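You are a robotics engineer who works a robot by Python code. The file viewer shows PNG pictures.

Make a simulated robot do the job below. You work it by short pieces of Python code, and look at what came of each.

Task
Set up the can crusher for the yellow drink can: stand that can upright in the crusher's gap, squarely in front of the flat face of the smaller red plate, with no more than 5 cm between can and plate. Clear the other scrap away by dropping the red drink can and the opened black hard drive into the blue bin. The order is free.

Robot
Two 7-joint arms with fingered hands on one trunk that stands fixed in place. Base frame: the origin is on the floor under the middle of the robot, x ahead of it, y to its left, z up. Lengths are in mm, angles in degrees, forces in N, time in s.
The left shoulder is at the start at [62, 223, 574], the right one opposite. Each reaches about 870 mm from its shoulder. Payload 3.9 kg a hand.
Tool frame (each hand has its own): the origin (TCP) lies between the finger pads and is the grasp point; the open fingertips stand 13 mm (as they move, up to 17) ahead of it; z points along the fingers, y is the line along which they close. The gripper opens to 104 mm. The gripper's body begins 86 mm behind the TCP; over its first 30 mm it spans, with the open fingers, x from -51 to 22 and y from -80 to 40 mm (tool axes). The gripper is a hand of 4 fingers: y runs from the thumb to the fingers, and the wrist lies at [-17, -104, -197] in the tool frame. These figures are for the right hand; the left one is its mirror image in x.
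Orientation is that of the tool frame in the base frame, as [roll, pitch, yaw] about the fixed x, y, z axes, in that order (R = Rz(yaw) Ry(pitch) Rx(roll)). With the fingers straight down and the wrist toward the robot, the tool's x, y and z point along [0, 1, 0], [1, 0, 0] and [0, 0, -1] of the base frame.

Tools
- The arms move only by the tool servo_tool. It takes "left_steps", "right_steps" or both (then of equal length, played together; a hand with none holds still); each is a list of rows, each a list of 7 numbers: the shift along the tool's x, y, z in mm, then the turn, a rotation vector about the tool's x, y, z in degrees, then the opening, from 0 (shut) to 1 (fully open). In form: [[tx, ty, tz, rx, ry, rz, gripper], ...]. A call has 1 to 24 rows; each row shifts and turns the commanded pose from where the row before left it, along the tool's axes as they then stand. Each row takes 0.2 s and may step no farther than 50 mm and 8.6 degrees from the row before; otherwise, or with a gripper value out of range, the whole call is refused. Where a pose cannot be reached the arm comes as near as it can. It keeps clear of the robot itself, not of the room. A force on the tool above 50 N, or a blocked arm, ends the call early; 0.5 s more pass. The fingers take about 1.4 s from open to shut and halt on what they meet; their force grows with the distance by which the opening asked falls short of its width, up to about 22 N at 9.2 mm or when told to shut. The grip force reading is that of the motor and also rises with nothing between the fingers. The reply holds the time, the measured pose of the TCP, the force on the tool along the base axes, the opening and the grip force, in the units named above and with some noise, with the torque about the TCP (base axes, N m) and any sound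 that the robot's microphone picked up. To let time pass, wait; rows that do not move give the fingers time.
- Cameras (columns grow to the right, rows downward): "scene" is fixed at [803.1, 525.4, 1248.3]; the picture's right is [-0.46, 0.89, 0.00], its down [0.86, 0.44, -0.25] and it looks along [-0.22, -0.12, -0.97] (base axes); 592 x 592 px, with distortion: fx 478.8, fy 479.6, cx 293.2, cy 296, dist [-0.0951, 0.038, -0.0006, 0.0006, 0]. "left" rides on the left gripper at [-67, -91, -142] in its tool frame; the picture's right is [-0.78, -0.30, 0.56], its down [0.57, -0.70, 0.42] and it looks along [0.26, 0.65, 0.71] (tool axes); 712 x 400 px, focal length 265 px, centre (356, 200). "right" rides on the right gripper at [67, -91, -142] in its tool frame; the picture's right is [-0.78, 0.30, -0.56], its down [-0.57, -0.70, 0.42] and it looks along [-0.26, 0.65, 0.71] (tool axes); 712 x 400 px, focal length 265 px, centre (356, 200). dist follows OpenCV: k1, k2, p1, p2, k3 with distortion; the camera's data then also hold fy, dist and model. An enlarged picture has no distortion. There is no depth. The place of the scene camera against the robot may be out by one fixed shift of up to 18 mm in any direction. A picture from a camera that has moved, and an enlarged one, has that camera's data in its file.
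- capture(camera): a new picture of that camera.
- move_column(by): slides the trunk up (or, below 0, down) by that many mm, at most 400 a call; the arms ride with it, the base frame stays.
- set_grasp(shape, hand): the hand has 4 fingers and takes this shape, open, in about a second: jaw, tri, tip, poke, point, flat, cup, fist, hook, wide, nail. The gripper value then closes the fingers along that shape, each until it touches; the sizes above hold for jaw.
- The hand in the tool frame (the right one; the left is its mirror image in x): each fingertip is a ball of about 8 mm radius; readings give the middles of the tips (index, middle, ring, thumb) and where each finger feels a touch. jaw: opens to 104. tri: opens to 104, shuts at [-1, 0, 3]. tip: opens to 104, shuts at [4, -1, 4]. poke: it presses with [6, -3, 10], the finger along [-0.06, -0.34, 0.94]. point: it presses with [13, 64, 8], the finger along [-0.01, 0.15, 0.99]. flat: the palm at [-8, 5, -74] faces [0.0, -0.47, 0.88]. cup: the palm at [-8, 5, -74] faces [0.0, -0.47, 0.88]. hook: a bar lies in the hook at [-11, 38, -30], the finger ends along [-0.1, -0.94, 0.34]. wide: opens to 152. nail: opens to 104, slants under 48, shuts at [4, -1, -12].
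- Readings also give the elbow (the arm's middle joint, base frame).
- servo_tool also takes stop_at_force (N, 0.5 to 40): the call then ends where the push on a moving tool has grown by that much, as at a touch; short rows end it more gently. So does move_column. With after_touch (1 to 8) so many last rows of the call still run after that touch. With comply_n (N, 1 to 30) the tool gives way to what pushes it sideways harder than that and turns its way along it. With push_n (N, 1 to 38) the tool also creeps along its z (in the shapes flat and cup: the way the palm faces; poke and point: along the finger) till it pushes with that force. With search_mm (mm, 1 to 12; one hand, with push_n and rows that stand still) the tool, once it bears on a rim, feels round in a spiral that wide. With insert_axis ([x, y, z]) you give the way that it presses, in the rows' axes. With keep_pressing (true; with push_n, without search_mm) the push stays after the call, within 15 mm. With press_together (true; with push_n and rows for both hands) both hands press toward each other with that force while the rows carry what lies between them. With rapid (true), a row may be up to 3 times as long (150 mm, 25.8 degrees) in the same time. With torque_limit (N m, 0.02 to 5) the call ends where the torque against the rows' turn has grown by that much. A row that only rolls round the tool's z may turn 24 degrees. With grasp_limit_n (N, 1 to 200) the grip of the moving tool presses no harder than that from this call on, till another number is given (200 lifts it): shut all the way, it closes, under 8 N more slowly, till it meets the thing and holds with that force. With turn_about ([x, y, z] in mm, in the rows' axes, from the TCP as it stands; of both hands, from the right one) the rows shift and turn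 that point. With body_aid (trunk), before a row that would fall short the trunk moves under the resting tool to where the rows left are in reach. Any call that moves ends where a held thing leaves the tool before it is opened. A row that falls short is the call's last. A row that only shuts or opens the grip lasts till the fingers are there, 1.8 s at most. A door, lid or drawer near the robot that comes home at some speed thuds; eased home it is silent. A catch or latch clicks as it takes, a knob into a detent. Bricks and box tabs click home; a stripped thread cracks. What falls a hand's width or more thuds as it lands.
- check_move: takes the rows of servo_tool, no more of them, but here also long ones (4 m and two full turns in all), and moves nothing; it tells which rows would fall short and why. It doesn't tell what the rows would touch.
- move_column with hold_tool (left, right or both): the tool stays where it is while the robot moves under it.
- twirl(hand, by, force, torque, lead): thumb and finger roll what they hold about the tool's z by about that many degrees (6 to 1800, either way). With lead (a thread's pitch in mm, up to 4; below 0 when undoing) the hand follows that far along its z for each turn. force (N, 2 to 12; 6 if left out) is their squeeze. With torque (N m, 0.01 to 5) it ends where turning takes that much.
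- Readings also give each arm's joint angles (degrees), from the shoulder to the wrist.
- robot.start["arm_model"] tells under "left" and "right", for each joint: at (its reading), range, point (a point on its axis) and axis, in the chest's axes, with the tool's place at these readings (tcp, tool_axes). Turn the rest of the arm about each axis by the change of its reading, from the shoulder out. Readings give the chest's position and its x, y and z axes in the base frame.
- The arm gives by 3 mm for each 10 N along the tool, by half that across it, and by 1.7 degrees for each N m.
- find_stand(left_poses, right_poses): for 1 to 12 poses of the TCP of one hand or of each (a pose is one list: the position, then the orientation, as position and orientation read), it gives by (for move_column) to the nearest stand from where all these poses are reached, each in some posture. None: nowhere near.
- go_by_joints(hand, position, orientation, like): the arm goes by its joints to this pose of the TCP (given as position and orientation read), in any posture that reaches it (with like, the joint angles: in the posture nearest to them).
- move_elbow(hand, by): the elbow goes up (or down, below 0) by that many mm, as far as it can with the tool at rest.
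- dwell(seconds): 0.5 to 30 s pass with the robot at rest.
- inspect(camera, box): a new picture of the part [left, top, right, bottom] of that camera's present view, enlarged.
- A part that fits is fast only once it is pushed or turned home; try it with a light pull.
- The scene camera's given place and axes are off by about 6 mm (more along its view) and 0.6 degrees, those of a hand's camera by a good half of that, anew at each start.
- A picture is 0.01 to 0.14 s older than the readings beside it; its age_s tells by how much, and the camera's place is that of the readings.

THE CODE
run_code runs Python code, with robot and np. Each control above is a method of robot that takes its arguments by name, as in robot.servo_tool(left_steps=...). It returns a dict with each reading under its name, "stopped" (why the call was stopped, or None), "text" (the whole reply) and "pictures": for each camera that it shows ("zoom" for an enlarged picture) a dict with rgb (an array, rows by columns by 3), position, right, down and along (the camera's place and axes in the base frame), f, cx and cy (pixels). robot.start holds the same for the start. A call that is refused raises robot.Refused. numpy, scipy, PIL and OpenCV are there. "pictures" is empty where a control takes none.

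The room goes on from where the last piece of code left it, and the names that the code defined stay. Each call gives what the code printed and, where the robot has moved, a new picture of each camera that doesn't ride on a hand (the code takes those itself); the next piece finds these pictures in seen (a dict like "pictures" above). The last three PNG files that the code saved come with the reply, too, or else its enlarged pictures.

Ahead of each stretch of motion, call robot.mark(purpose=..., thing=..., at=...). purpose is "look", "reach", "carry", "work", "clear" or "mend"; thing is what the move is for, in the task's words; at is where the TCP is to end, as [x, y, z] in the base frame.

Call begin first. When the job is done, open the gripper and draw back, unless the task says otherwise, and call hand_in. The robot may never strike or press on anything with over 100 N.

Request:
begin()

```text
The code runs in /workdir/runs/start0.
time: 0.0
left_position: [331.7, 507.7, 509.5]
left_orientation: [180.0, 0.0, 90.0]
left_force: [-0.8, 0.3, 0.0]
left_torque: [0.01, 0.04, 0.0]
left_opening: 103.4
left_grip_force: 0.1
left_shape: jaw
left_fingertips: [[-11.8, 58.5, 3.3], [10.9, 59.4, 4.0], [35.0, 59.5, 0.3], [0.5, -60.5, 0.6]]
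left_joint angles: [-22.0, 56.1, 65.2, 131.7, 83.5, -102.5, 7.0]
left_elbow: [-4.9, 474.7, 446.6]
right_position: [605.6, 33.1, 554.3]
right_orientation: [180.0, 0.1, 89.9]
right_force: [0.1, 0.9, -0.2]
right_torque: [0.03, 0.02, -0.01]
right_opening: 103.7
right_grip_force: 0.1
right_shape: jaw
right_fingertips: [[12.1, 58.6, 2.8], [-10.9, 60.0, 3.9], [-35.3, 58.9, 0.0], [0.4, -60.0, 1.4]]
right_joint angles: [95.9, 39.4, -57.8, 78.3, -113.6, 90.2, -124.1]
right_elbow: [366.8, -284.4, 661.7]
trunk travel left (down, up): [-25.0, 915.0]
chest position: [-0.2, 0.6, 571.3]
chest axes: [[1.0, 0.0, -0.0001], [0.0, 1.0, -0.0002], [0.0001, 0.0002, 1.0]]
at 0 s; pictures: scene
```

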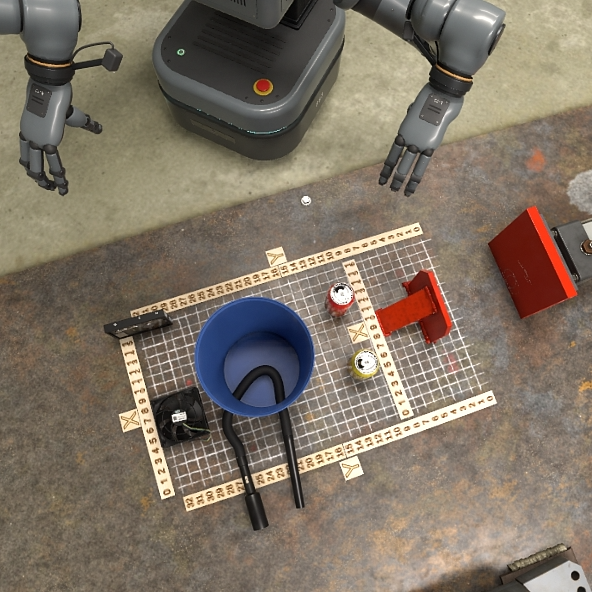

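```python
print(robot.start.keys())
s=robot.start['pictures']['scene']
print({k:v for k,v in s.items() if k!='rgb'})
from PIL import Image
def save(p,name):
    Image.fromarray(p['rgb'].astype(np.uint8)).save(name)
a=robot.inspect(camera='scene',box=[310,180,592,462]); print(a['text']); 
z1=a['pictures']['zoom']; save(z1,'z1.png'); print({k:v for k,v in z1.items() if k!='rgb'})
l=robot.capture(camera='left')['pictures']['left']; save(l,'l.png')
r=robot.capture(camera='right')['pictures']['right']; save(r,'r.png')
print({k:v for k,v in l.items() if k!='rgb'})
print({k:v for k,v in r.items() if k!='rgb'})
print(robot.start['arm_model'])
```

```text
dict_keys(['stopped', 'text', 'time', 'left_position', 'left_orientation', 'left_force', 'left_torque', 'left_opening', 'left_grip_force', 'left_shape', 'left_fingertips', 'left_joint angles', 'left_elbow', 'right_position', 'right_orientation', 'right_force', 'right_torque', 'right_opening', 'right_grip_force', 'right_shape', 'right_fingertips', 'right_joint angles', 'right_elbow', 'trunk travel left (down, up)', 'chest position', 'chest axes', 'pictures', 'arm_model'])
{'position': array([ 803.1,  525.4, 1248.3]), 'right': array([-0.4575,  0.8892,  0.    ]), 'down': array([ 0.8606,  0.4428, -0.2516]), 'along': array([-0.2237, -0.1151, -0.9678]), 'f': 478.8, 'cx': 293.2, 'cy': 296.0, 'fy': 479.6, 'dist': array([-0.0951,  0.038 , -0.0006,  0.0006,  0.    ]), 'model': 'radial', 'age_s': 0.045}
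2.01 times; it has an f, cx and cy of its own
{'position': array([ 803.1,  525.4, 1248.3]), 'right': array([-0.4575,  0.8892,  0.    ]), 'down': array([ 0.8606,  0.4428, -0.2516]), 'along': array([-0.2237, -0.1151, -0.9678]), 'f': 962.8, 'cx': -34.0, 'cy': 242.7, 'age_s': 0.045}
{'position': array([240.2, 439.5, 652.8]), 'right': array([-0.2972, -0.775 , -0.5579]), 'down': array([-0.7007,  0.5739, -0.424 ]), 'along': array([ 0.6487,  0.2649, -0.7135]), 'f': 264.8, 'cx': 356.0, 'cy': 200.0, 'age_s': 0.052}
{'position': array([513.3, 100.1, 697.8]), 'right': array([ 0.2964, -0.7766,  0.5559]), 'down': array([-0.7002, -0.5725, -0.4265]), 'along': array([ 0.6495, -0.2629, -0.7135]), 'f': 264.8, 'cx': 356.0, 'cy': 200.0, 'age_s': 0.023}
{'left': {'at': [-21.97, 56.11, 65.21, 131.67, 83.48, -102.53, 7.0], 'range': [[-66.0, 170.0], [-23.0, 147.0], [-147.0, 147.0], [2.0, 144.0], [-164.0, 164.0], [-115.0, 115.0], [-172.0, 172.0]], 'point': [[69.9, 153.4, 0.1], [62.2, 222.5, 1.5], [37.0, 293.1, -42.1], [-4.0, 474.6, -127.3], [71.7, 490.9, -44.8], [226.7, 524.4, 135.0], [259.8, 524.4, 91.1]], 'axis': [[0.0, -0.9553, -0.2957], [0.9274, 0.1106, -0.3572], [0.291, -0.8135, 0.5036], [0.7435, -0.139, -0.6542], [-0.6433, 0.119, -0.7564], [-0.0974, -0.9925, -0.0733], [-0.6018, 0.0001, 0.7987]], 'slides': [False, False, False, False, False, False, False], 'tcp': [331.2, 507.6, -61.5], 'tool_axes': [[0.0001, 1.0, 0.0], [1.0, -0.0001, 0.0], [0.0, 0.0, -1.0]]}, 'right': {'at': [95.94, 39.42, -57.85, 78.28, -113.63, 90.24, -124.1], 'range': [[-66.0, 170.0], [-23.0, 147.0], [-147.0, 147.0], [2.0, 144.0], [-164.0, 164.0], [-115.0, 115.0], [-172.0, 172.0]], 'point': [[69.9, -153.6, 0.1], [90.4, -216.4, 21.7], [170.2, -245.4, 39.3], [364.4, -285.6, 89.6], [438.2, -210.5, 130.9], [500.7, 15.9, 179.2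], [533.8, 16.0, 135.3]], 'axis': [[0.0, -0.9554, 0.2954], [0.1036, -0.2938, -0.9502], [0.9206, -0.3332, 0.2034], [-0.2881, -0.2281, 0.9301], [0.445, 0.8281, 0.3409], [-0.6613, 0.5606, -0.4984], [0.602, 0.0002, -0.7985]], 'slides': [False, False, False, False, False, False, False], 'tcp': [605.1, 32.8, -17.3], 'tool_axes': [[-0.0001, 1.0, 0.0002], [1.0, 0.0001, 0.0002], [0.0002, 0.0002, -1.0]]}}
at 0 s; pictures: z1.png, l.png, r.png
```

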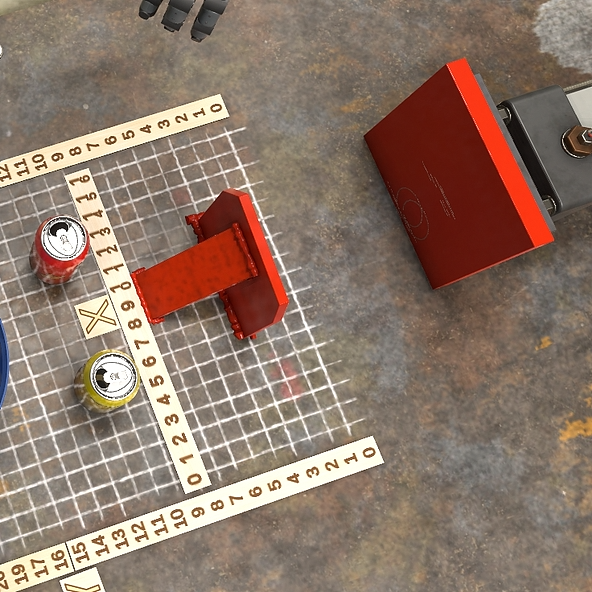

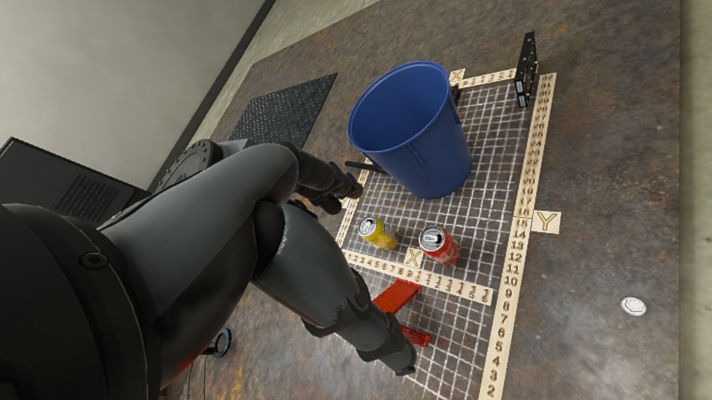

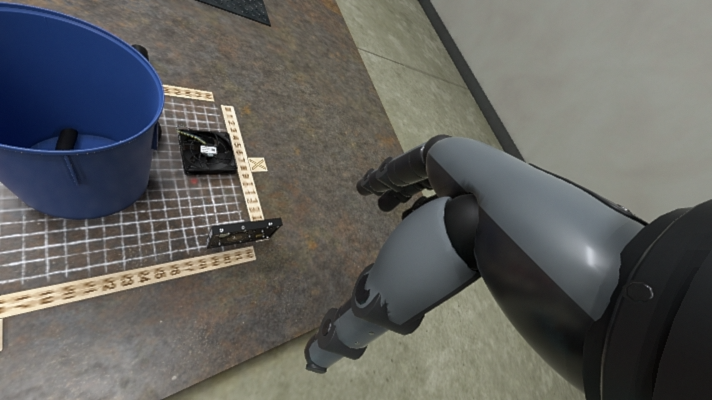

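```python
def zoom(cam,box,name):
    a=robot.inspect(camera=cam,box=box)
    z=a['pictures']['zoom']; save(z,name); print(name,a['text'],{k:v for k,v in z.items() if k in('f','cx','cy')}, z['rgb'].shape)
    return z
zb=zoom('scene',[90,280,350,540],'zb.png')
zl=zoom('left',[330,20,570,260],'zl.png')
zr=zoom('right',[0,0,320,300],'zr.png')
```

```text
zb.png 2.20 times; it has an f, cx and cy of its own {'f': 1051.7, 'cx': 464.2, 'cy': 35.5} (592, 592, 3)
zl.png 1.67 times; it has an f, cx and cy of its own {'f': 441.4, 'cx': 199.3, 'cy': 300.0} (400, 712, 3)
zr.png 1.33 times; it has an f, cx and cy of its own {'f': 353.1, 'cx': 474.7, 'cy': 266.7} (400, 712, 3)
at 0 s; pictures: zb.png, zl.png, zr.png
```

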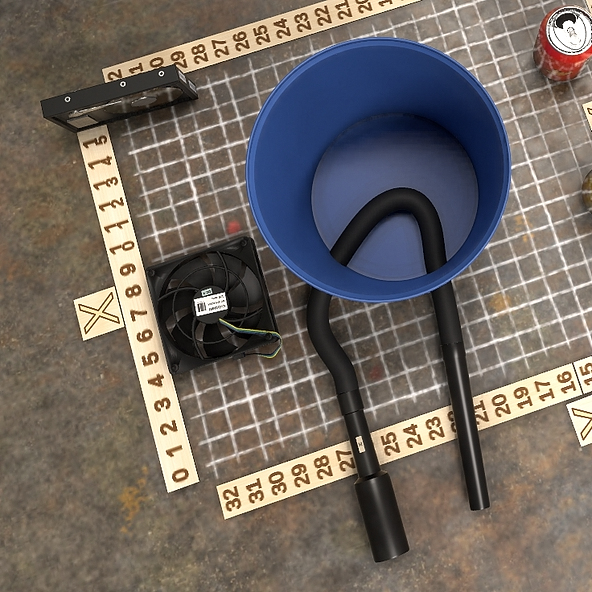

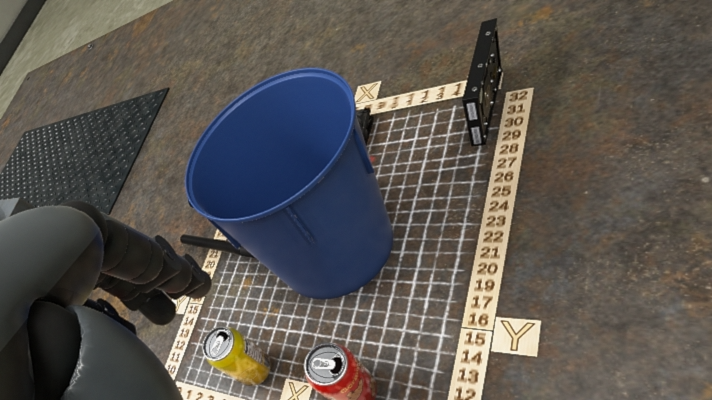

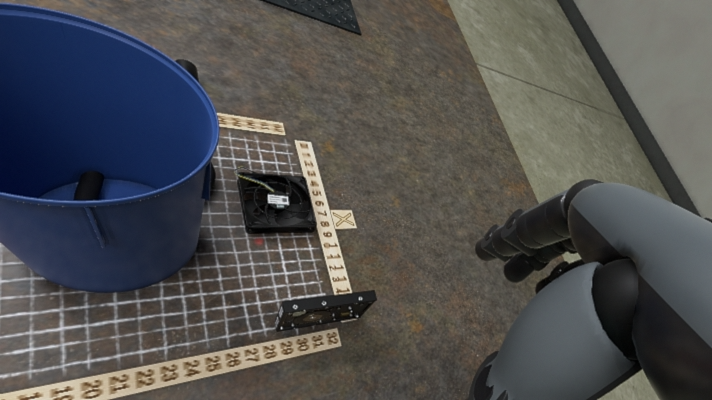

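```python
import cv2
def ray(p,uv):
    u,v=uv
    if 'dist' in p:
        K=np.array([[p['f'],0,p['cx']],[0,p['fy'],p['cy']],[0,0,1]])
        x,y=cv2.undistortPoints(np.array([[[u,v]]],float),K,np.array(p['dist']))[0,0]
    else:
        x=(u-p['cx'])/p['f']; y=(v-p['cy'])/p['f']
    d=np.array(p['right'])*x+np.array(p['down'])*y+np.array(p['along'])
    return np.array(p['position'],float), d/np.linalg.norm(d)
def tri(*obs):
    A=np.zeros((3,3));b=np.zeros(3);rs=[ray(p,uv) for p,uv in obs]
    for o,d in rs:
        M=np.eye(3)-np.outer(d,d);A+=M;b+=M@o
    X=np.linalg.solve(A,b)
    return X.round(1),[round(float(np.linalg.norm(np.cross(X-o,d))),1) for o,d in rs]
def onz(p,uv,z):
    o,d=ray(p,uv); return (o+d*(z-o[2])/d[2]).round(1)
def proj(p,X):
    X=np.array(X,float)-p['position']
    c=np.array([X@p['right'],X@p['down'],X@p['along']])
    if 'dist' in p:
        K=np.array([[p['f'],0,p['cx']],[0,p['fy'],p['cy']],[0,0,1]])
        return cv2.projectPoints(c[None],np.zeros(3),np.zeros(3),K,np.array(p['dist']))[0][0,0]
    return np.array([p['cx']+p['f']*c[0]/c[2],p['cy']+p['f']*c[1]/c[2]])
sh=zoom('scene',[90,270,190,370],'sh.png')
rh=zoom('right',[190,190,310,270],'rh.png')
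lh=zoom('left',[470,20,610,120],'lh.png')
```

```text
sh.png 5.72 times; it has an f, cx and cy of its own {'f': 2737.5, 'cx': 1184.9, 'cy': 155.7} (592, 592, 3)
rh.png 5.00 times; it has an f, cx and cy of its own {'f': 1324.1, 'cx': 886.0, 'cy': 50.0} (400, 712, 3)
lh.png 4.00 times; it has an f, cx and cy of its own {'f': 1059.3, 'cx': -380.0, 'cy': 720.0} (400, 712, 3)
at 0 s; pictures: sh.png, rh.png, lh.png
```

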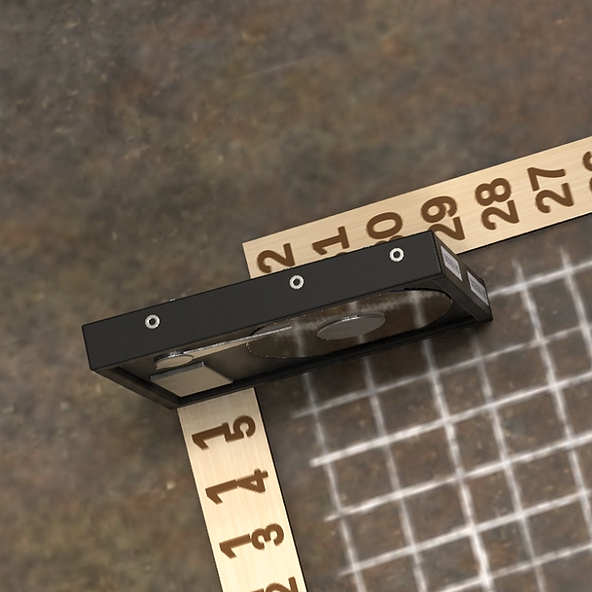

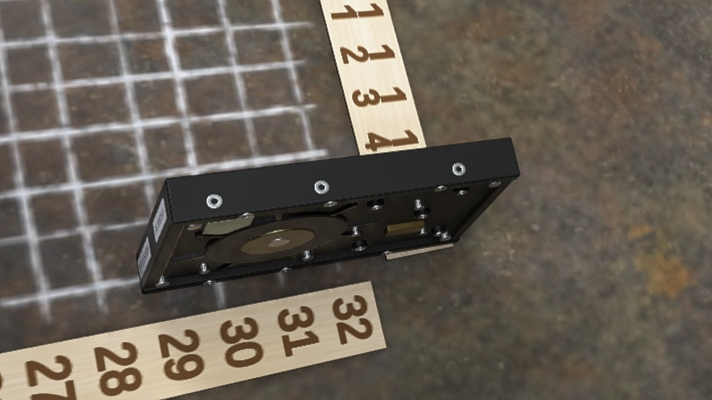

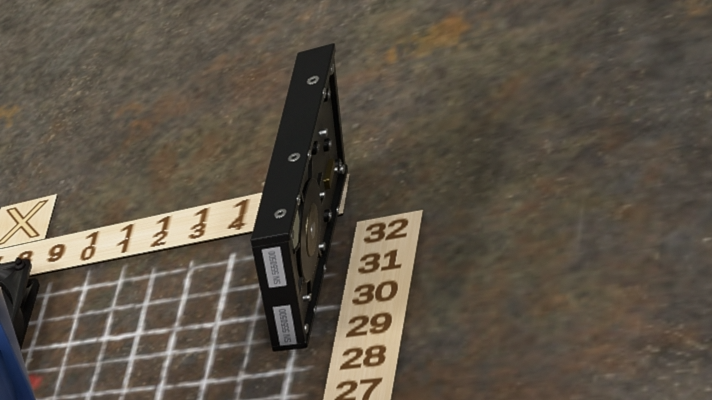

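```python
pts={'h1':[(sh,(152,322)),(rh,(459,169)),(lh,(313,80))],
'h2':[(sh,(296,282)),(rh,(321,187)),(lh,(294,157))],
'h3':[(sh,(397,255)),(rh,(214,201)),(lh,(280,213))],
'rul':[(sh,(242,242)),(rh,(386,347)),(lh,(423,210))],
'cA(-y,+x)':[(sh,(90,370)),(rh,(511,138)),(lh,(298,52))],
'cB(-y,-x)':[(sh,(82,325)),(rh,(520,174)),(lh,(334,43))],
'cC(+y,+x)':[(sh,(443,274)),(rh,(165,179)),(lh,(251,239))],
'cD(+y,-x)':[(sh,(432,230)),(rh,(170,222)),(lh,(290,234))],
'bottomC':[(sh,(493,319)),(lh,(273,350))],
}
for k,v in pts.items():
    print(k,tri(*v), tri(*v[:2]) , tri(*v[-2:]))
sc=zoom('scene',[315,270,435,390],'sc.png')
lc=zoom('left',[340,200,480,290],'lc.png')
sp=zoom('scene',[365,255,465,355],'sp.png')
```

```text
h1 (array([806.4,  56.2, 131.2]), [11.4, 7.2, 8.7]) (array([801.9,  59.2, 156.7]), [4.7, 4.7]) (array([815.4,  58. , 117.9]), [4.0, 4.0])
h2 (array([764.4, 100.1, 130.9]), [11.4, 7.3, 8.8]) (array([761.1, 102. , 157.5]), [4.2, 4.2]) (array([772.2, 103. , 118.1]), [4.2, 4.2])
h3 (array([735.3, 130.9, 130.5]), [11.0, 7.2, 8.7]) (array([732.9, 131.8, 157.3]), [3.5, 3.5]) (array([742.5, 134.1, 117.8]), [4.2, 4.2])
rul (array([756.6,  30.1,  30.3]), [12.5, 8.1, 8.9]) (array([753. ,  35.4,  64.7]), [4.8, 4.8]) (array([764.6,  31.9,  15.1]), [4.3, 4.3])
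cA(-y,+x) (array([835.1,  44.1, 130.8]), [11.3, 7.0, 8.6]) (array([830.1,  47.2, 154.9]), [4.9, 4.9]) (array([844.6,  45.6, 117.5]), [3.9, 3.9])
cB(-y,-x) (array([821. ,  31.5, 131.4]), [11.7, 7.3, 8.9]) (array([816. ,  35.3, 157.2]), [5.0, 5.0]) (array([830.8,  32.6, 117.4]), [4.1, 4.1])
cC(+y,+x) (array([733.2, 151.1, 129.6]), [10.3, 7.1, 8.3]) (array([731.2, 151.4, 155. ]), [3.1, 3.1]) (array([739.9, 154.5, 117.8]), [4.3, 4.3])
cD(+y,-x) (array([719. , 138.1, 129.6]), [11.2, 8.0, 8.6]) (array([717.2, 139.3, 157.7]), [3.7, 3.7]) (array([725.1, 141.8, 118. ]), [4.9, 4.9])
bottomC (array([733.8, 143.3,  21.9]), [8.7, 8.7]) (array([733.8, 143.3,  21.9]), [8.7, 8.7]) (array([733.8, 143.3,  21.9]), [8.7, 8.7])
sc.png 4.87 times; it has an f, cx and cy of its own {'f': 2329.5, 'cx': -106.0, 'cy': 128.4} (592, 592, 3)
lc.png 4.44 times; it has an f, cx and cy of its own {'f': 1177.0, 'cx': 116.0, 'cy': 0.0} (400, 712, 3)
sp.png 5.80 times; it has an f, cx and cy of its own {'f': 2776.9, 'cx': -417.3, 'cy': 242.8} (592, 592, 3)
at 0 s; pictures: sc.png, lc.png, sp.png
```

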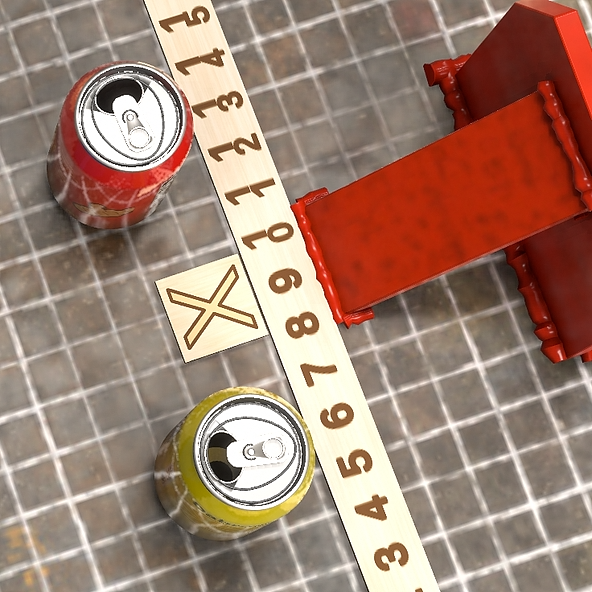

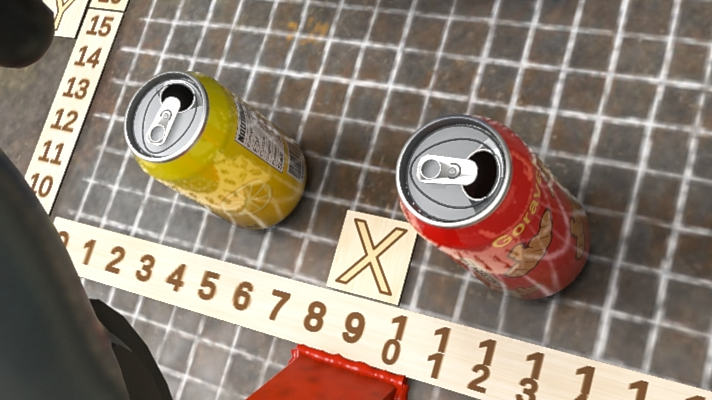

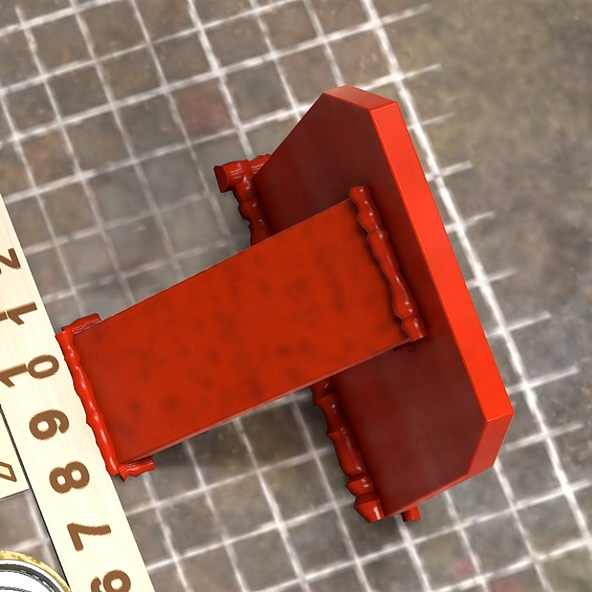

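```python
from scipy.spatial.transform import Rotation as Rot
def Rm(o): return Rot.from_euler('xyz',o,degrees=True).as_matrix()
st=robot.start
from PIL import ImageDraw
def tips(st,h):
    R=Rm(st[h+'_orientation']); return np.array(st[h+'_position'])+np.array(st[h+'_fingertips'])@R.T
def drawpts(p,P,name):
    im=Image.fromarray(p['rgb'].astype(np.uint8)); d=ImageDraw.Draw(im)
    for i,X in enumerate(P):
        u,v=proj(p,X); d.ellipse([u-3,v-3,u+3,v+3],outline=(0,255,0)); d.text((u+5,v),str(i),fill=(255,255,0))
    im.save(name)
sfl=zoom('scene',[350,110,450,210],'sfl.png'); drawpts(sfl,tips(st,'left'),'sfl.png')
sfr=zoom('scene',[10,105,110,205],'sfr.png'); drawpts(sfr,tips(st,'right'),'sfr.png')
print([proj(sfl,X) for X in tips(st,'left')]); print([proj(sfr,X) for X in tips(st,'right')])
print(tips(st,'left'),tips(st,'right'))
sq=zoom('scene',[230,180,350,300],'sq.png')
```

```text
sfl.png 5.72 times; it has an f, cx and cy of its own {'f': 2737.5, 'cx': -325.0, 'cy': 1084.6} (592, 592, 3)
sfr.png 5.42 times; it has an f, cx and cy of its own {'f': 2596.8, 'cx': 1602.6, 'cy': 1085.0} (592, 592, 3)
[array([222.08713121, 473.53999981]), array([290.20217462, 509.03142085]), array([367.75101096, 537.87224213]), array([421.25739805, 170.51650328])]
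[array([361.59876426, 549.4861718 ]), array([295.43906954, 522.11291307]), array([222.14712787, 478.09710195]), array([548.66064553, 212.79176514])]
[[390.2 495.9 506.2]
 [391.1 518.6 505.5]
 [391.2 542.7 509.2]
 [271.2 508.2 508.9]] [[664.22102066  45.09279999 551.47888579]
 [665.58087268  22.08850673 550.41903002]
 [664.43830029  -2.30269231 554.36161009]
 [545.60078525  33.60227503 552.899304  ]]
sq.png 4.90 times; it has an f, cx and cy of its own {'f': 2346.1, 'cx': 311.7, 'cy': 571.8} (592, 592, 3)
at 0 s; pictures: sfl.png, sfr.png, sq.png
```

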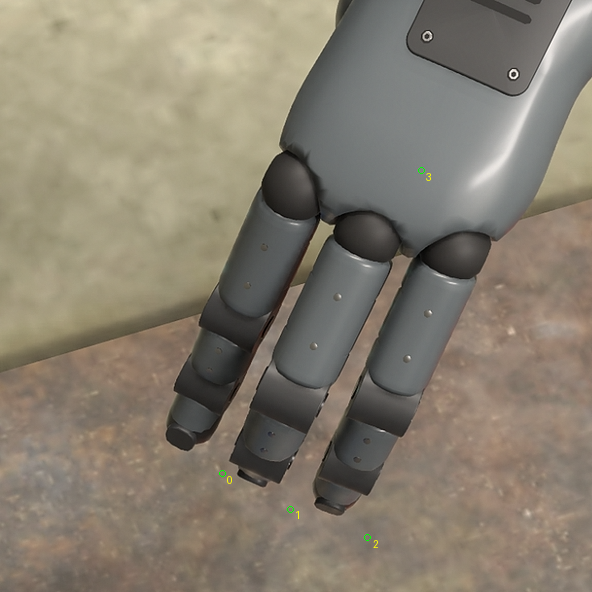

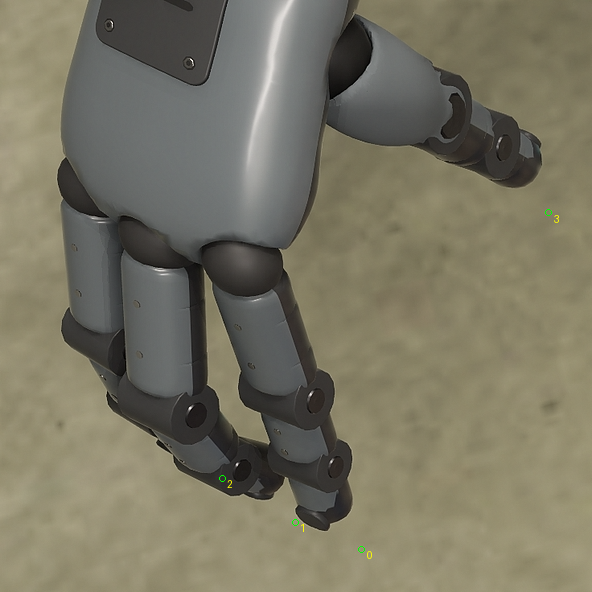

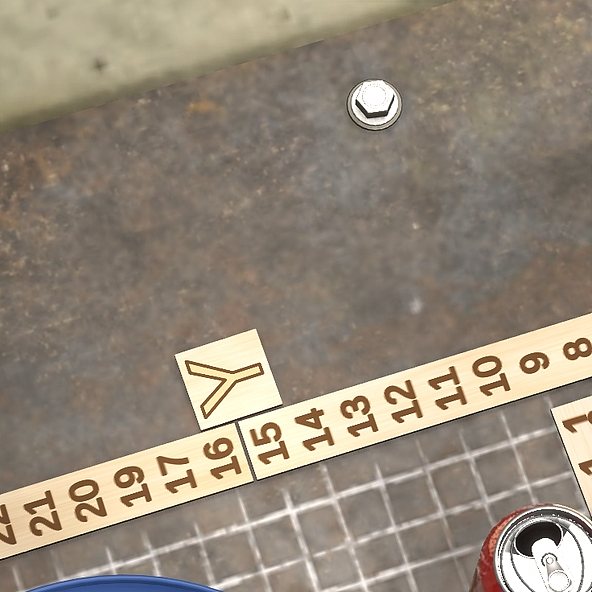

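```python
lq=zoom('left',[470,180,690,330],'lq.png')
rq=zoom('right',[150,70,310,190],'rq.png')
sx=zoom('scene',[105,390,225,520],'sx.png')
```

```text
lq.png 2.67 times; it has an f, cx and cy of its own {'f': 706.2, 'cx': -237.3, 'cy': 53.3} (400, 712, 3)
rq.png 3.33 times; it has an f, cx and cy of its own {'f': 882.7, 'cx': 776.0, 'cy': 433.3} (400, 712, 3)
sx.png 4.32 times; it has an f, cx and cy of its own {'f': 2069.5, 'cx': 865.1, 'cy': -408.1} (592, 592, 3)
at 0 s; pictures: lq.png, rq.png, sx.png
```

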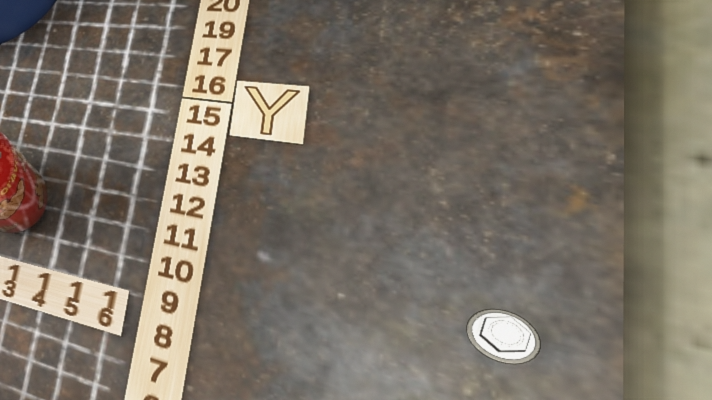

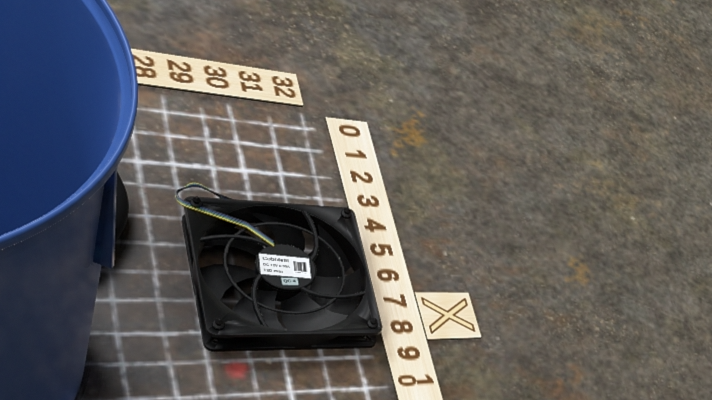

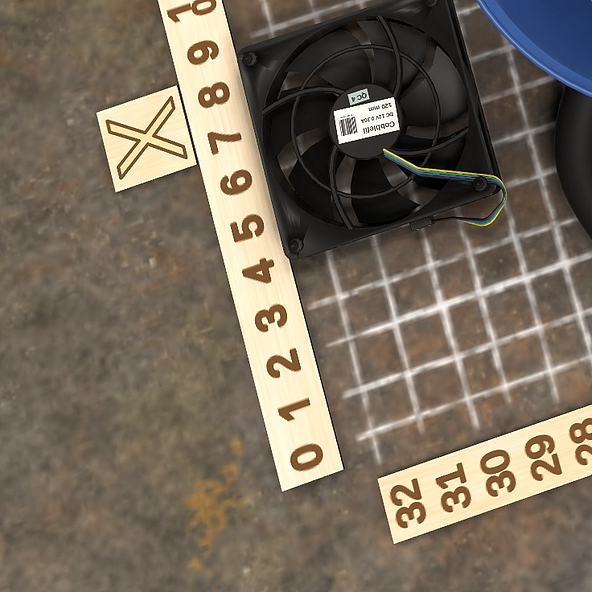

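```python
from scipy.optimize import least_squares
for p in (s,z1,zb,sh,sc,sp,sfl,sfr,sq,sx): p['cam']='s'
for p in (l,zl,lh,lc,lq): p['cam']='l'
for p in (r,zr,rh,rq): p['cam']='r'
G={ # ground points
'rul':[(sh,(242,242)),(rh,(386,347)),(lh,(423,210))],
'Y1':[(sq,(175,354)),(lq,(310,86))],'Y2':[(sq,(256,329)),(lq,(303,143))],
'Y3':[(sq,(283,403)),(lq,(229,135))],
'r16':[(sq,(551,407)),(lq,(128,290))],
'rgap':[(sq,(256,479)),(lq,(182,98))],
'X1':[(sc,(155,281)),(lc,(347,210))],'X2':[(sc,(185,362)),(lc,(327,287))],
'XX1':[(sx,(96,113)),(rq,(482,337))],'XX2':[(sx,(115,192)),(rq,(468,292))],
'e1':[(sx,(282,491)),(rq,(366,122))],'e2':[(sx,(343,469)),(rq,(326,117))],
'e3':[(sx,(378,479)),(rq,(303,105))],'e4':[(sx,(394,544)),(rq,(296,75))],
}
F={k:pts[k] for k in pts if k not in('rul','bottomC')}
F['bolt']=[(sq,(375,96)),(lq,(505,331))]
F['redtop']=[(sc,(129,116)),(lc,(453,171))]
F['yeltop']=[(sc,(252,452)),(lc,(166,117))]
F['fanlabel']=[(sx,(348,125)),(rq,(301,266))]
tl=tips(st,'left');tr=tips(st,'right')
K=[(sfl,(190,427),tl[0]),(sfl,(336,493),tl[2]),(sfr,(328,505),tr[0]),(sfr,(519,164),tr[3]),(sfr,(262,477),tr[1])]
def corr(p,c):
    q=dict(p); 
    R0=np.array([p['right'],p['down'],p['along']]).T
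    R=R0@Rot.from_rotvec(np.radians(c[3:])).as_matrix()
    q['position']=np.array(p['position'])+R0@c[:3]
    q['right'],q['down'],q['along']=R.T
    return q
def solve(G,F,K,verbose=True):
    gk=list(G);fk=list(F)
    x0=np.r_[np.zeros(18),15,np.concatenate([tri(*G[k])[0][:2] for k in gk]),np.concatenate([tri(*F[k])[0] for k in fk])]
    def res(x):
        C={'s':x[:6],'l':x[6:12],'r':x[12:18]};zg=x[18];out=[]
        out+=list(C['s']/np.array([11,11,13,.4,.4,.4]))
        for c in 'lr': out+=list(C[c]/np.array([2.5,2.5,3.5,.3,.3,.3]))
        i=19
        def e(p,uv,X,sg=0.35):
            f0={'s':479,'l':265,'r':265}[p['cam']]
            return list((proj(corr(p,C[p['cam']]),X)-uv)*f0/p['f']/sg)
        for k in gk:
            X=np.r_[x[i:i+2],zg];i+=2
            for p,uv in G[k]: out+=e(p,uv,X)
        for k in fk:
            X=x[i:i+3];i+=3
            for p,uv in F[k]: out+=e(p,uv,X)
        for p,uv,X in K: out+=e(p,uv,X,1.2)
        return np.array(out)
    so=least_squares(res,x0); x=so.x
    cov=np.linalg.inv(so.jac.T@so.jac); sd=np.sqrt(np.diag(cov))
    C={'s':x[:6],'l':x[6:12],'r':x[12:18]}
    P={};i=19
    for k in gk: P[k]=np.r_[x[i:i+2],x[18]];i+=2
    for k in fk: P[k]=x[i:i+3];i+=3
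    if verbose:
        print('cost',so.cost,len(so.fun),'zg',x[18],sd[18]); print({k:v.round(2) for k,v in C.items()}); print(sd[:18].round(2), sd[-9:].round(1))
        for k in P: print(k,P[k].round(1))
    return C,P,x[18]
C,P,zg=solve(G,F,K)
```

```text
cost 991.2186045854423 144 zg 53.82236240767338 4.796194630536825
{'s': array([-7.29,  4.44, -2.54, -0.51,  1.04, -0.11]), 'l': array([-5.34,  5.96, 19.68,  1.63,  0.03, -0.89]), 'r': array([ 0.25, -1.14, -2.5 ,  0.9 , -0.4 ,  0.01])}
[3.81 3.63 2.47 0.24 0.22 0.14 1.98 2.08 1.9  0.17 0.2  0.14 1.86 2.08
 2.01 0.18 0.17 0.17] [1.7 1.7 4.  1.8 2.  4.1 2.8 1.9 4.8]
rul [760.4  48.7  53.8]
Y1 [461.1 283.1  53.8]
Y2 [429.2 314.5  53.8]
Y3 [459.2 346.5  53.8]
r16 [397.8 472.   53.8]
rgap [502.2 352.9  53.8]
X1 [557.8 571.3  53.8]
X2 [557.8 603.6  53.8]
XX1 [997.1 158.8  53.8]
XX2 [1028.3  191.3   53.8]
e1 [1118.9  352.8   53.8]
e2 [1094.8  376.    53.8]
e3 [1090.6  395.1   53.8]
e4 [1114.5  418.9   53.8]
h1 [810.6  71.8 146.3]
h2 [769.7 114.6 144.3]
h3 [741.2 144.6 142.8]
cA(-y,+x) [838.5  60.1 146.8]
cB(-y,-x) [824.6  47.8 147.3]
cC(+y,+x) [739.1 164.4 141.8]
cD(+y,-x) [725.  151.8 141.8]
bolt [287.7 316.8  78.9]
redtop [501.8 509.5 160.5]
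yeltop [621.2 629.8 152.5]
fanlabel [937.4 291.1  73.8]
at 0 s; pictures: none, as the robot has not moved
```

```python
G['X1']=[(sc,(155,281)),(lc,(416,227))]; G['X2']=[(sc,(185,362)),(lc,(347,210))]
C,P,zg=solve(G,F,K)
def cc(p): return corr(p,C[p['cam']])
for k,v in {**G,**F}.items():
    print(k,[ (proj(cc(p),P[k])-uv).round(1) for p,uv in v])
for p,uv,X in K: print((proj(cc(p),X)-uv).round(1))
```

```text
cost 10.451039901122709 144 zg 25.156801762485944 5.155999375707797
{'s': array([ 4.32,  8.5 , -0.57, -0.35,  0.3 ,  0.07]), 'l': array([-2.11,  0.22,  0.25,  0.38, -0.23, -0.12]), 'r': array([ 1.27,  1.25,  1.71,  0.03, -0.18, -0.38])}
[3.71 3.6  2.49 0.24 0.22 0.14 2.   2.09 1.93 0.17 0.2  0.15 1.86 2.1
 2.03 0.18 0.17 0.17] [1.8 1.7 4.2 1.9 2.  4.3 3.  2.  5.1]
rul [762.6  33.7  25.2]
Y1 [454.5 273.9  25.2]
Y2 [421.1 306.5  25.2]
Y3 [452.8 340.2  25.2]
r16 [388.7 471.8  25.2]
rgap [497.7 347.1  25.2]
X1 [541.  559.9  25.2]
X2 [573.1 592.   25.2]
XX1 [1004.4  145.9   25.2]
XX2 [1036.3  179.3   25.2]
e1 [1128.4  344.6   25.2]
e2 [1103.7  368.5   25.2]
e3 [1099.3  388.    25.2]
e4 [1123.7  412.2   25.2]
h1 [812.4  59.8 126.7]
h2 [770.5 103.7 125.5]
h3 [741.4 134.5 124.4]
cA(-y,+x) [841.1  47.8 126.6]
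cB(-y,-x) [826.9  35.2 127.3]
cC(+y,+x) [739.3 154.8 123.4]
cD(+y,-x) [724.9 141.8 123.5]
bolt [271.3 304.6  36.3]
redtop [498.7 510.2 142.1]
yeltop [620.1 632.7 140.5]
fanlabel [942.1 282.3  49.1]
rul [array([0.7, 0.4]), array([-0.1,  0.2]), array([ 0.1, -0.6])]
Y1 [array([-0.6, -0.4]), array([-0.2,  0.2])]
Y2 [array([-0.9, -0.7]), array([-0.3,  0.2])]
Y3 [array([0.1, 0.4]), array([0.2, 0. ])]
r16 [array([-0.3,  1.7]), array([0.4, 0.4])]
rgap [array([0.5, 0.2]), array([ 0.1, -0.2])]
X1 [array([ 1.6, -0.1]), array([ 0.7, -1.3])]
X2 [array([ 0.2, -0.5]), array([-0.3, -0.4])]
XX1 [array([-0.4, -0.1]), array([-0.4, -0.1])]
XX2 [array([0.3, 0.4]), array([0.2, 0.4])]
e1 [array([0.3, 0.1]), array([0.2, 0.2])]
e2 [array([-0.1,  0.2]), array([-0.2,  0.3])]
e3 [array([-0.3, -0.1]), array([-0.2, -0.1])]
e4 [array([-0.5, -0.4]), array([-0.2, -0.7])]
h1 [array([0.1, 0.3]), array([-0.2, -0. ]), array([ 0.2, -0.1])]
h2 [array([0.7, 0.2]), array([ 0.3, -0.1]), array([ 0.2, -0.1])]
h3 [array([ 0. , -0.1]), array([ 0.1, -0.3]), array([0.2, 0.1])]
cA(-y,+x) [array([0.1, 0.1]), array([-0. , -0.4]), array([0.3, 0.1])]
cB(-y,-x) [array([0.3, 0.9]), array([-0.5,  0.4]), array([ 0.3, -0.5])]
cC(+y,+x) [array([-0.9, -1.4]), array([ 0.3, -0.6]), array([-0.3,  0.9])]
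cD(+y,-x) [array([ 1. , -1.2]), array([1.4, 1.1]), array([-1.5,  0.1])]
bolt [array([-0.4, -0.3]), array([-0.1,  0.1])]
redtop [array([0.4, 0.1]), array([ 0.2, -0.2])]
yeltop [array([-0.8, -0.1]), array([-0.6,  0.6])]
fanlabel [array([-0.6,  0.1]), array([-0.5,  0.1])]
[2.1 0.6]
[ 1.3 -1.3]
[ 0.3 -0.7]
[-3.5  2.9]
[-0.3 -0. ]
at 0 s; pictures: none, as the robot has not moved
```

```python
sg=zoom('scene',[390,185,592,387],'sg.png'); sg['cam']='s'
lp=zoom('left',[340,260,500,380],'lp.png'); lp['cam']='l'
for z in (25,100,110,120,130,140,150):
    print(z,[onz(cc(sp),uv,z)[:2] for uv in [(370,110),(397,102),(513,414),(486,421),(470,475),(493,467),(324,92),(349,86)]])
print('bottom',[onz(cc(sp),uv,30)[:2] for uv in [(256,180),(383,515),(405,507)]])
print('big bottom',[[onz(cc(z1),uv,z)[:2] for uv in [(364,136),(433,289)]] for z in (25,40,60)])
for z in (180,200,220,240,260): print(z,[onz(cc(z1),uv,z)[:2] for uv in [(447,65),(535,247)]])
```

```text
sg.png 2.79 times; it has an f, cx and cy of its own {'f': 1333.7, 'cx': -270.7, 'cy': 324.4} (592, 592, 3)
lp.png 3.33 times; it has an f, cx and cy of its own {'f': 882.7, 'cx': 142.7, 'cy': -200.0} (400, 712, 3)
25 [array([308.8, 691. ]), array([299.6, 700.6]), array([410.6, 803.9]), array([419.1, 794.4]), array([444.9, 797.4]), array([436.9, 805.1]), array([310.5, 668.7]), array([302.6, 677.8])]
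100 [array([339.5, 681.3]), array([330.8, 690.3]), array([435. , 787.3]), array([443. , 778.3]), array([467.3, 781.2]), array([459.7, 788.4]), array([341.1, 660.4]), array([333.7, 669. ])]
110 [array([343.6, 680. ]), array([335. , 688.9]), array([438.3, 785.1]), array([446.2, 776.2]), array([470.2, 779. ]), array([462.8, 786.2]), array([345.2, 659.3]), array([337.8, 667.8])]
120 [array([347.7, 678.7]), array([339.2, 687.6]), array([441.6, 782.9]), array([449.4, 774. ]), array([473.2, 776.8]), array([465.8, 784. ]), array([349.3, 658.2]), array([341.9, 666.6])]
130 [array([351.8, 677.4]), array([343.3, 686.2]), array([444.8, 780.6]), array([452.6, 771.9]), array([476.2, 774.7]), array([468.9, 781.7]), array([353.3, 657.1]), array([346.1, 665.4])]
140 [array([355.9, 676.1]), array([347.5, 684.8]), array([448.1, 778.4]), array([455.7, 769.8]), array([479.2, 772.5]), array([471.9, 779.5]), array([357.4, 655.9]), array([350.2, 664.2])]
150 [array([360. , 674.9]), array([351.7, 683.4]), array([451.3, 776.2]), array([458.9, 767.6]), array([482.2, 770.3]), array([475. , 777.3]), array([361.5, 654.8]), array([354.4, 663. ])]
bottom [array([365.3, 657.2]), array([480.5, 768.9]), array([472.8, 776.2])]
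big bottom [[array([152.8, 807.8]), array([309.1, 964.3])], [array([160.9, 804.4]), array([315.2, 959. ])], [array([171.6, 799.9]), array([323.4, 951.9])]]
180 [array([105.5, 828.8]), array([272.8, 996.7])]
200 [array([118.6, 823.3]), array([282.8, 988. ])]
220 [array([131.8, 817.7]), array([292.9, 979.3])]
240 [array([145. , 812.2]), array([302.9, 970.6])]
260 [array([158.2, 806.6]), array([313. , 961.9])]
at 0 s; pictures: sg.png, lp.png
```

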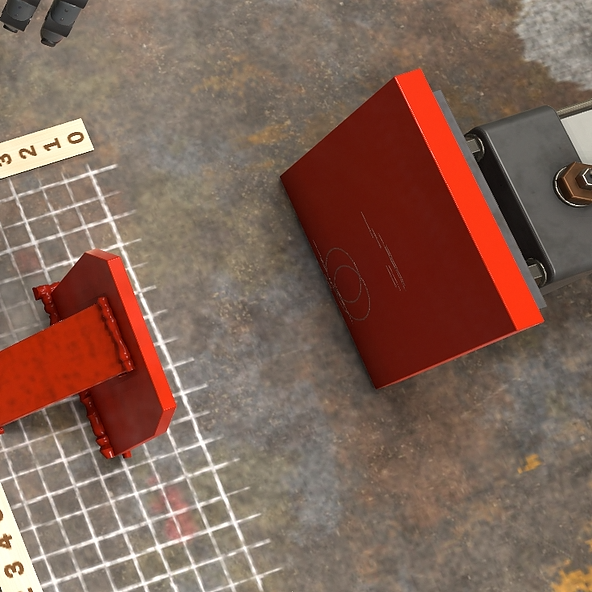

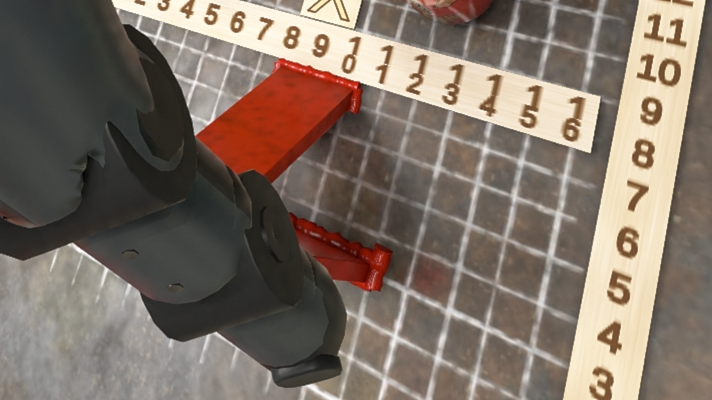

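```python
rim_s=[(246,170),(380,38),(511,168),(378,302),(285,77),(472,75),(472,262),(285,264)]
rim_l=[(186,180),(325,69),(356,110),(225,223),(300,197),(250,92)]
rim_r=[(219,125),(100,205),(170,187),(100,22),(190,72)]
def rimres(x):
    out=[]
    for p,L in ((zb,rim_s),(zl,rim_l),(zr,rim_r)):
        for uv in L:
            o,d=ray(cc(p),uv); X=o+d*(x[2]-o[2])/d[2]
            out.append(np.linalg.norm(X[:2]-x[:2])-x[3])
    return out
so=least_squares(rimres,[720,380,280,120]); print(so.x, np.round(so.fun,1))
BIN=so.x
print('bottom', onz(cc(zb),(395,196),28), onz(cc(zb),(311,196),28))
# arm model
am=robot.start['arm_model']
def fk(h,q,chest,links=False):
    m=am[h]; T=np.eye(4); pts_=[]
    for i in range(7):
        a=np.array(m['axis'][i]);a/=np.linalg.norm(a);p=np.array(m['point'][i])
        pts_.append(T[:3,:3]@p+T[:3,3]+chest)
        R=Rot.from_rotvec(a*np.radians(q[i]-m['at'][i])).as_matrix()
        Ti=np.eye(4);Ti[:3,:3]=R;Ti[:3,3]=p-R@p
        T=T@Ti
    pos=T[:3,:3]@np.array(m['tcp'])+T[:3,3]+chest
    R=T[:3,:3]@np.array(m['tool_axes']).T
    return (pos,R,np.array(pts_)) if links else (pos,R)
def ik(h,pos,R,q0,chest,w=0.02):
    rg=np.array(am[h]['range'])
    def f(q):
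        p,Rq=fk(h,q,chest)
        return np.r_[p-pos,np.degrees(Rot.from_matrix(Rq@R.T).as_rotvec())*3,w*(q-q0)]
    so=least_squares(f,np.clip(q0,rg[:,0]+2.1,rg[:,1]-2.1),bounds=(rg[:,0]+2,rg[:,1]-2))
    return so.x,np.linalg.norm(so.fun[:3]),np.linalg.norm(so.fun[3:6])/3
ch=np.array(st['chest position'])
print(fk('left',np.array(st['left_joint angles']),ch,True))
ob=zoom('scene',[190,290,320,420],'ob.png'); ob['cam']='s'
drawpts(cc(ob),[np.r_[BIN[:2]+BIN[3]*np.array([np.cos(a),np.sin(a)]),BIN[2]] for a in np.linspace(0,6.28,16)],'ob.png')
```

```text
[735.09371011 413.84411984 289.85084873 121.08154162] [-0.2 -0.8 -1.2 -1.4  0.6 -1.2 -1.3 -1.6 -1.3  2.1  0.8  0.9  2.2 -4.6
 -0.2  0.4 -2.6  5.2  4.2]
bottom [736.9 413.6  28. ] [780.9 327.6  28. ]
(array([331.02550645, 507.99339754, 509.65354376]), array([[ 6.15614796e-04,  9.99999813e-01, -7.19706135e-05],
       [ 9.99999811e-01, -6.15621936e-04, -9.92252662e-05],
       [-9.92695544e-05, -7.19095153e-05, -9.99999992e-01]]), array([[ 69.7       , 154.        , 571.4       ],
       [ 61.99000288, 223.09880707, 572.80385392],
       [ 36.75370339, 293.68627264, 529.2045547 ],
       [ -4.32283633, 475.16284404, 443.99151628],
       [ 71.4260054 , 491.43213316, 526.45273873],
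       [226.54832517, 524.86677548, 706.15939026],
       [259.64516117, 524.84535241, 662.25701005]]))
ob.png 4.51 times; it has an f, cx and cy of its own {'f': 2158.0, 'cx': 470.4, 'cy': 27.3} (592, 592, 3)
at 0 s; pictures: ob.png
```

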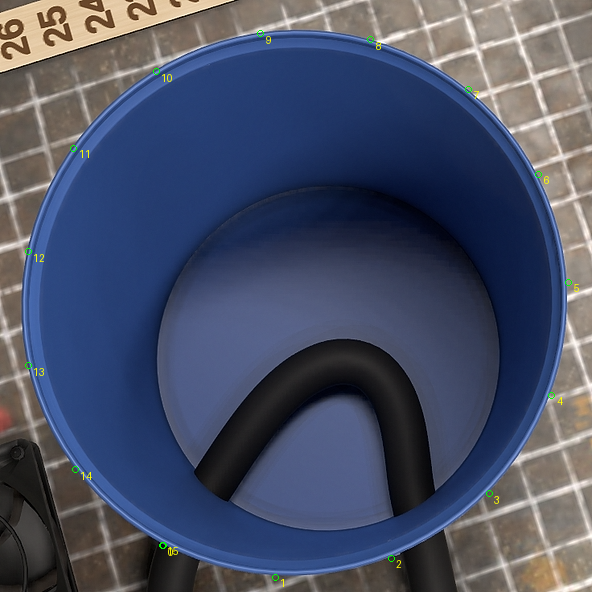

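```python
def Rtool(yaw,ty=0,tx=0):
    # yaw: heading of tool y; ty: fingers lean toward tool -x ; tx: fingers lean toward tool +y
    a=np.radians(yaw); y=np.array([np.cos(a),np.sin(a),0]); z=np.array([0,0,-1.]); x=np.cross(y,z)
    R=np.array([x,y,z]).T
    return R@Rot.from_euler('y',-ty,degrees=True).as_matrix()@Rot.from_euler('x',-tx,degrees=True).as_matrix()
def eul(R): return list(Rot.from_matrix(R).as_euler('xyz',degrees=True))
print(Rtool(44,40).round(2), eul(Rtool(0)))
q0=np.array(st['left_joint angles'])
hc=np.mean([P[k] for k in P if k.startswith('c')],axis=0); 
hd=(P['cA(-y,+x)']+P['cB(-y,-x)']-P['cC(+y,+x)']-P['cD(+y,-x)'])[:2]; hd/=np.linalg.norm(hd); print(hc,hd,np.degrees(np.arctan2(hd[1],hd[0]))+90)
def test(name,pos,R,h='left'):
    out=[]
    for dz in (0,-25):
        q,e,er=ik(h,np.array(pos,float),R,np.array([40,30,0,50,60,-30,20.]) if h=='left' else np.array([60,10,0,30,-60,30,-20.]),ch+[0,0,dz],w=0.005)
        out.append(f"{q.round(0)} e={e:.1f},{er:.1f}")
    print(name,*out)
test('red',[499,510,105],Rtool(20))
test('bin',[735,414,240],Rtool(15))
test('bin44',[735,414,260],Rtool(44,30))
for yaw in (36,44):
  for tx in (0,5,10):
    test(f'yel {yaw} {tx}',[620,633,108],Rtool(yaw,0,tx))
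test('place',[377,760,108],Rtool(44))
for off in (0,10,20,30):
  for ty in (20,30,40,50):
    test(f'hdd {off} {ty}',np.r_[hc[:2]-off*hd,100],Rtool(43.6,ty))
```

```text
[[-0.53  0.72  0.45]
 [ 0.55  0.69 -0.46]
 [-0.64  0.   -0.77]] [np.float64(180.0), np.float64(0.0), np.float64(90.0)]
[783.02547606  94.90228933 125.19502134] [ 0.69012664 -0.72368862] 43.64013452159657
red [ -8.  37.   1.  92.  24. -50.  24.] e=0.0,0.0 [ -9.  39.   3.  96.  25. -53.  24.] e=0.0,0.0
bin [ 40.  38. -20.  60.  30. -60.  26.] e=0.0,0.0 [ 41.  39. -19.  63.  31. -63.  26.] e=0.0,0.0
bin44 [ 29.  29.  -0.  72.  19. -56.  56.] e=0.0,0.0 [ 30.  31.  -1.  74.  20. -59.  57.] e=0.0,0.0
yel 36 0 [ 34.  42. -15.  32.  34. -37.  24.] e=0.0,0.0 [ 30.  44. -12.  41.  32. -42.  27.] e=0.0,0.0
yel 36 5 [ 28.  41. -10.  40.  25. -34.  30.] e=0.0,0.0 [ 25.  43.  -8.  47.  24. -39.  31.] e=0.0,0.0
yel 36 10 [ 24.  38.  -4.  44.  14. -30.  34.] e=0.0,0.0 [ 21.  39.  -2.  51.  15. -35.  34.] e=0.0,0.0
yel 44 0 [ 34.  41. -16.  32.  26. -39.  38.] e=0.0,0.0 [ 31.  43. -12.  41.  24. -45.  39.] e=0.0,0.0
yel 44 5 [ 28.  39. -10.  39.  15. -37.  44.] e=0.0,0.0 [ 26.  41.  -8.  46.  15. -42.  43.] e=0.0,0.0
yel 44 10 [ 24.  37.  -5.  42.   4. -34.  49.] e=0.0,0.0 [ 22.  38.  -3.  49.   5. -39.  47.] e=0.0,0.0
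place [ -9.  50.  15.  64.  42. -40.  17.] e=0.0,0.0 [-11.  50.  18.  68.  42. -44.  18.] e=0.0,0.0
hdd 0 20 [  70.    1. -145.   20.   87.  -28.  125.] e=7.1,1.4 [  66.    4. -104.   18.   56.  -37.  114.] e=0.0,0.0
hdd 0 30 [ 59.   4. -97.  15.  36. -26. 129.] e=0.0,0.0 [ 50.   2. -35.  26. -10. -35. 108.] e=0.0,0.0
hdd 0 40 [ 50.   3. -51.  15. -19. -18. 138.] e=0.0,0.0 [ 43.   1. -22.  30. -26. -26. 113.] e=0.0,0.0
hdd 0 50 [ 44.   2.  -9.  14. -88.  -7. 170.] e=4.4,1.1 [ 40.   0. -13.  26. -53. -13. 136.] e=0.0,0.0
hdd 10 20 [  70.    1. -144.   20.   88.  -29.  123.] e=1.6,0.3 [ 56.   1. -45.  19.   3. -42. 102.] e=0.0,0.0
hdd 10 30 [ 51.   2. -43.  19.  -8. -30. 114.] e=0.0,0.0 [ 46.   3. -30.  32. -14. -38. 104.] e=0.0,0.0
hdd 10 40 [ 44.   3. -30.  23. -28. -21. 125.] e=0.0,0.0 [ 40.  -0. -16.  35. -27. -27. 107.] e=0.0,0.0
hdd 10 50 [ 42.   3. -11.  18. -87.  -7. 170.] e=0.9,0.3 [ 53. -21.  64.  34. -41.  -8.  50.] e=0.0,0.0
hdd 20 20 [ 58.   2. -72.  15.  25. -37. 109.] e=0.0,0.0 [ 51.   3. -37.  28.  -4. -46.  99.] e=0.0,0.0
hdd 20 30 [ 46.   3. -33.  27. -14. -33. 109.] e=0.0,0.0 [ 42.   3. -26.  37. -16. -39. 101.] e=0.0,0.0
hdd 20 40 [ 40.   1. -20.  29. -31. -23. 116.] e=0.0,0.0 [ 37.  -1. -12.  39. -28. -28. 101.] e=0.0,0.0
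hdd 20 50 [ 39.   7. -30.  25. -60. -11. 162.] e=0.0,0.0 [ 46. -21.  50.  39. -34. -11.  53.] e=0.0,0.0
hdd 30 20 [ 51.   2. -41.  23.  -3. -42. 102.] e=0.0,0.0 [ 47.   4. -34.  34.  -7. -49.  97.] e=0.0,0.0
hdd 30 30 [ 42.   3. -28.  33. -17. -35. 105.] e=0.0,0.0 [ 39.   3. -23.  41. -17. -41.  98.] e=0.0,0.0
hdd 30 40 [ 37.  -0. -13.  34. -32. -24. 108.] e=0.0,0.0 [ 34.  -3.  -8.  43. -28. -29.  96.] e=0.0,0.0
hdd 30 50 [ 53. -21.  67.  37. -18.  -9.  23.] e=0.0,0.0 [ 42. -21.  43.  44. -28. -14.  52.] e=0.0,0.0
at 0 s; pictures: none, as the robot has not moved
```

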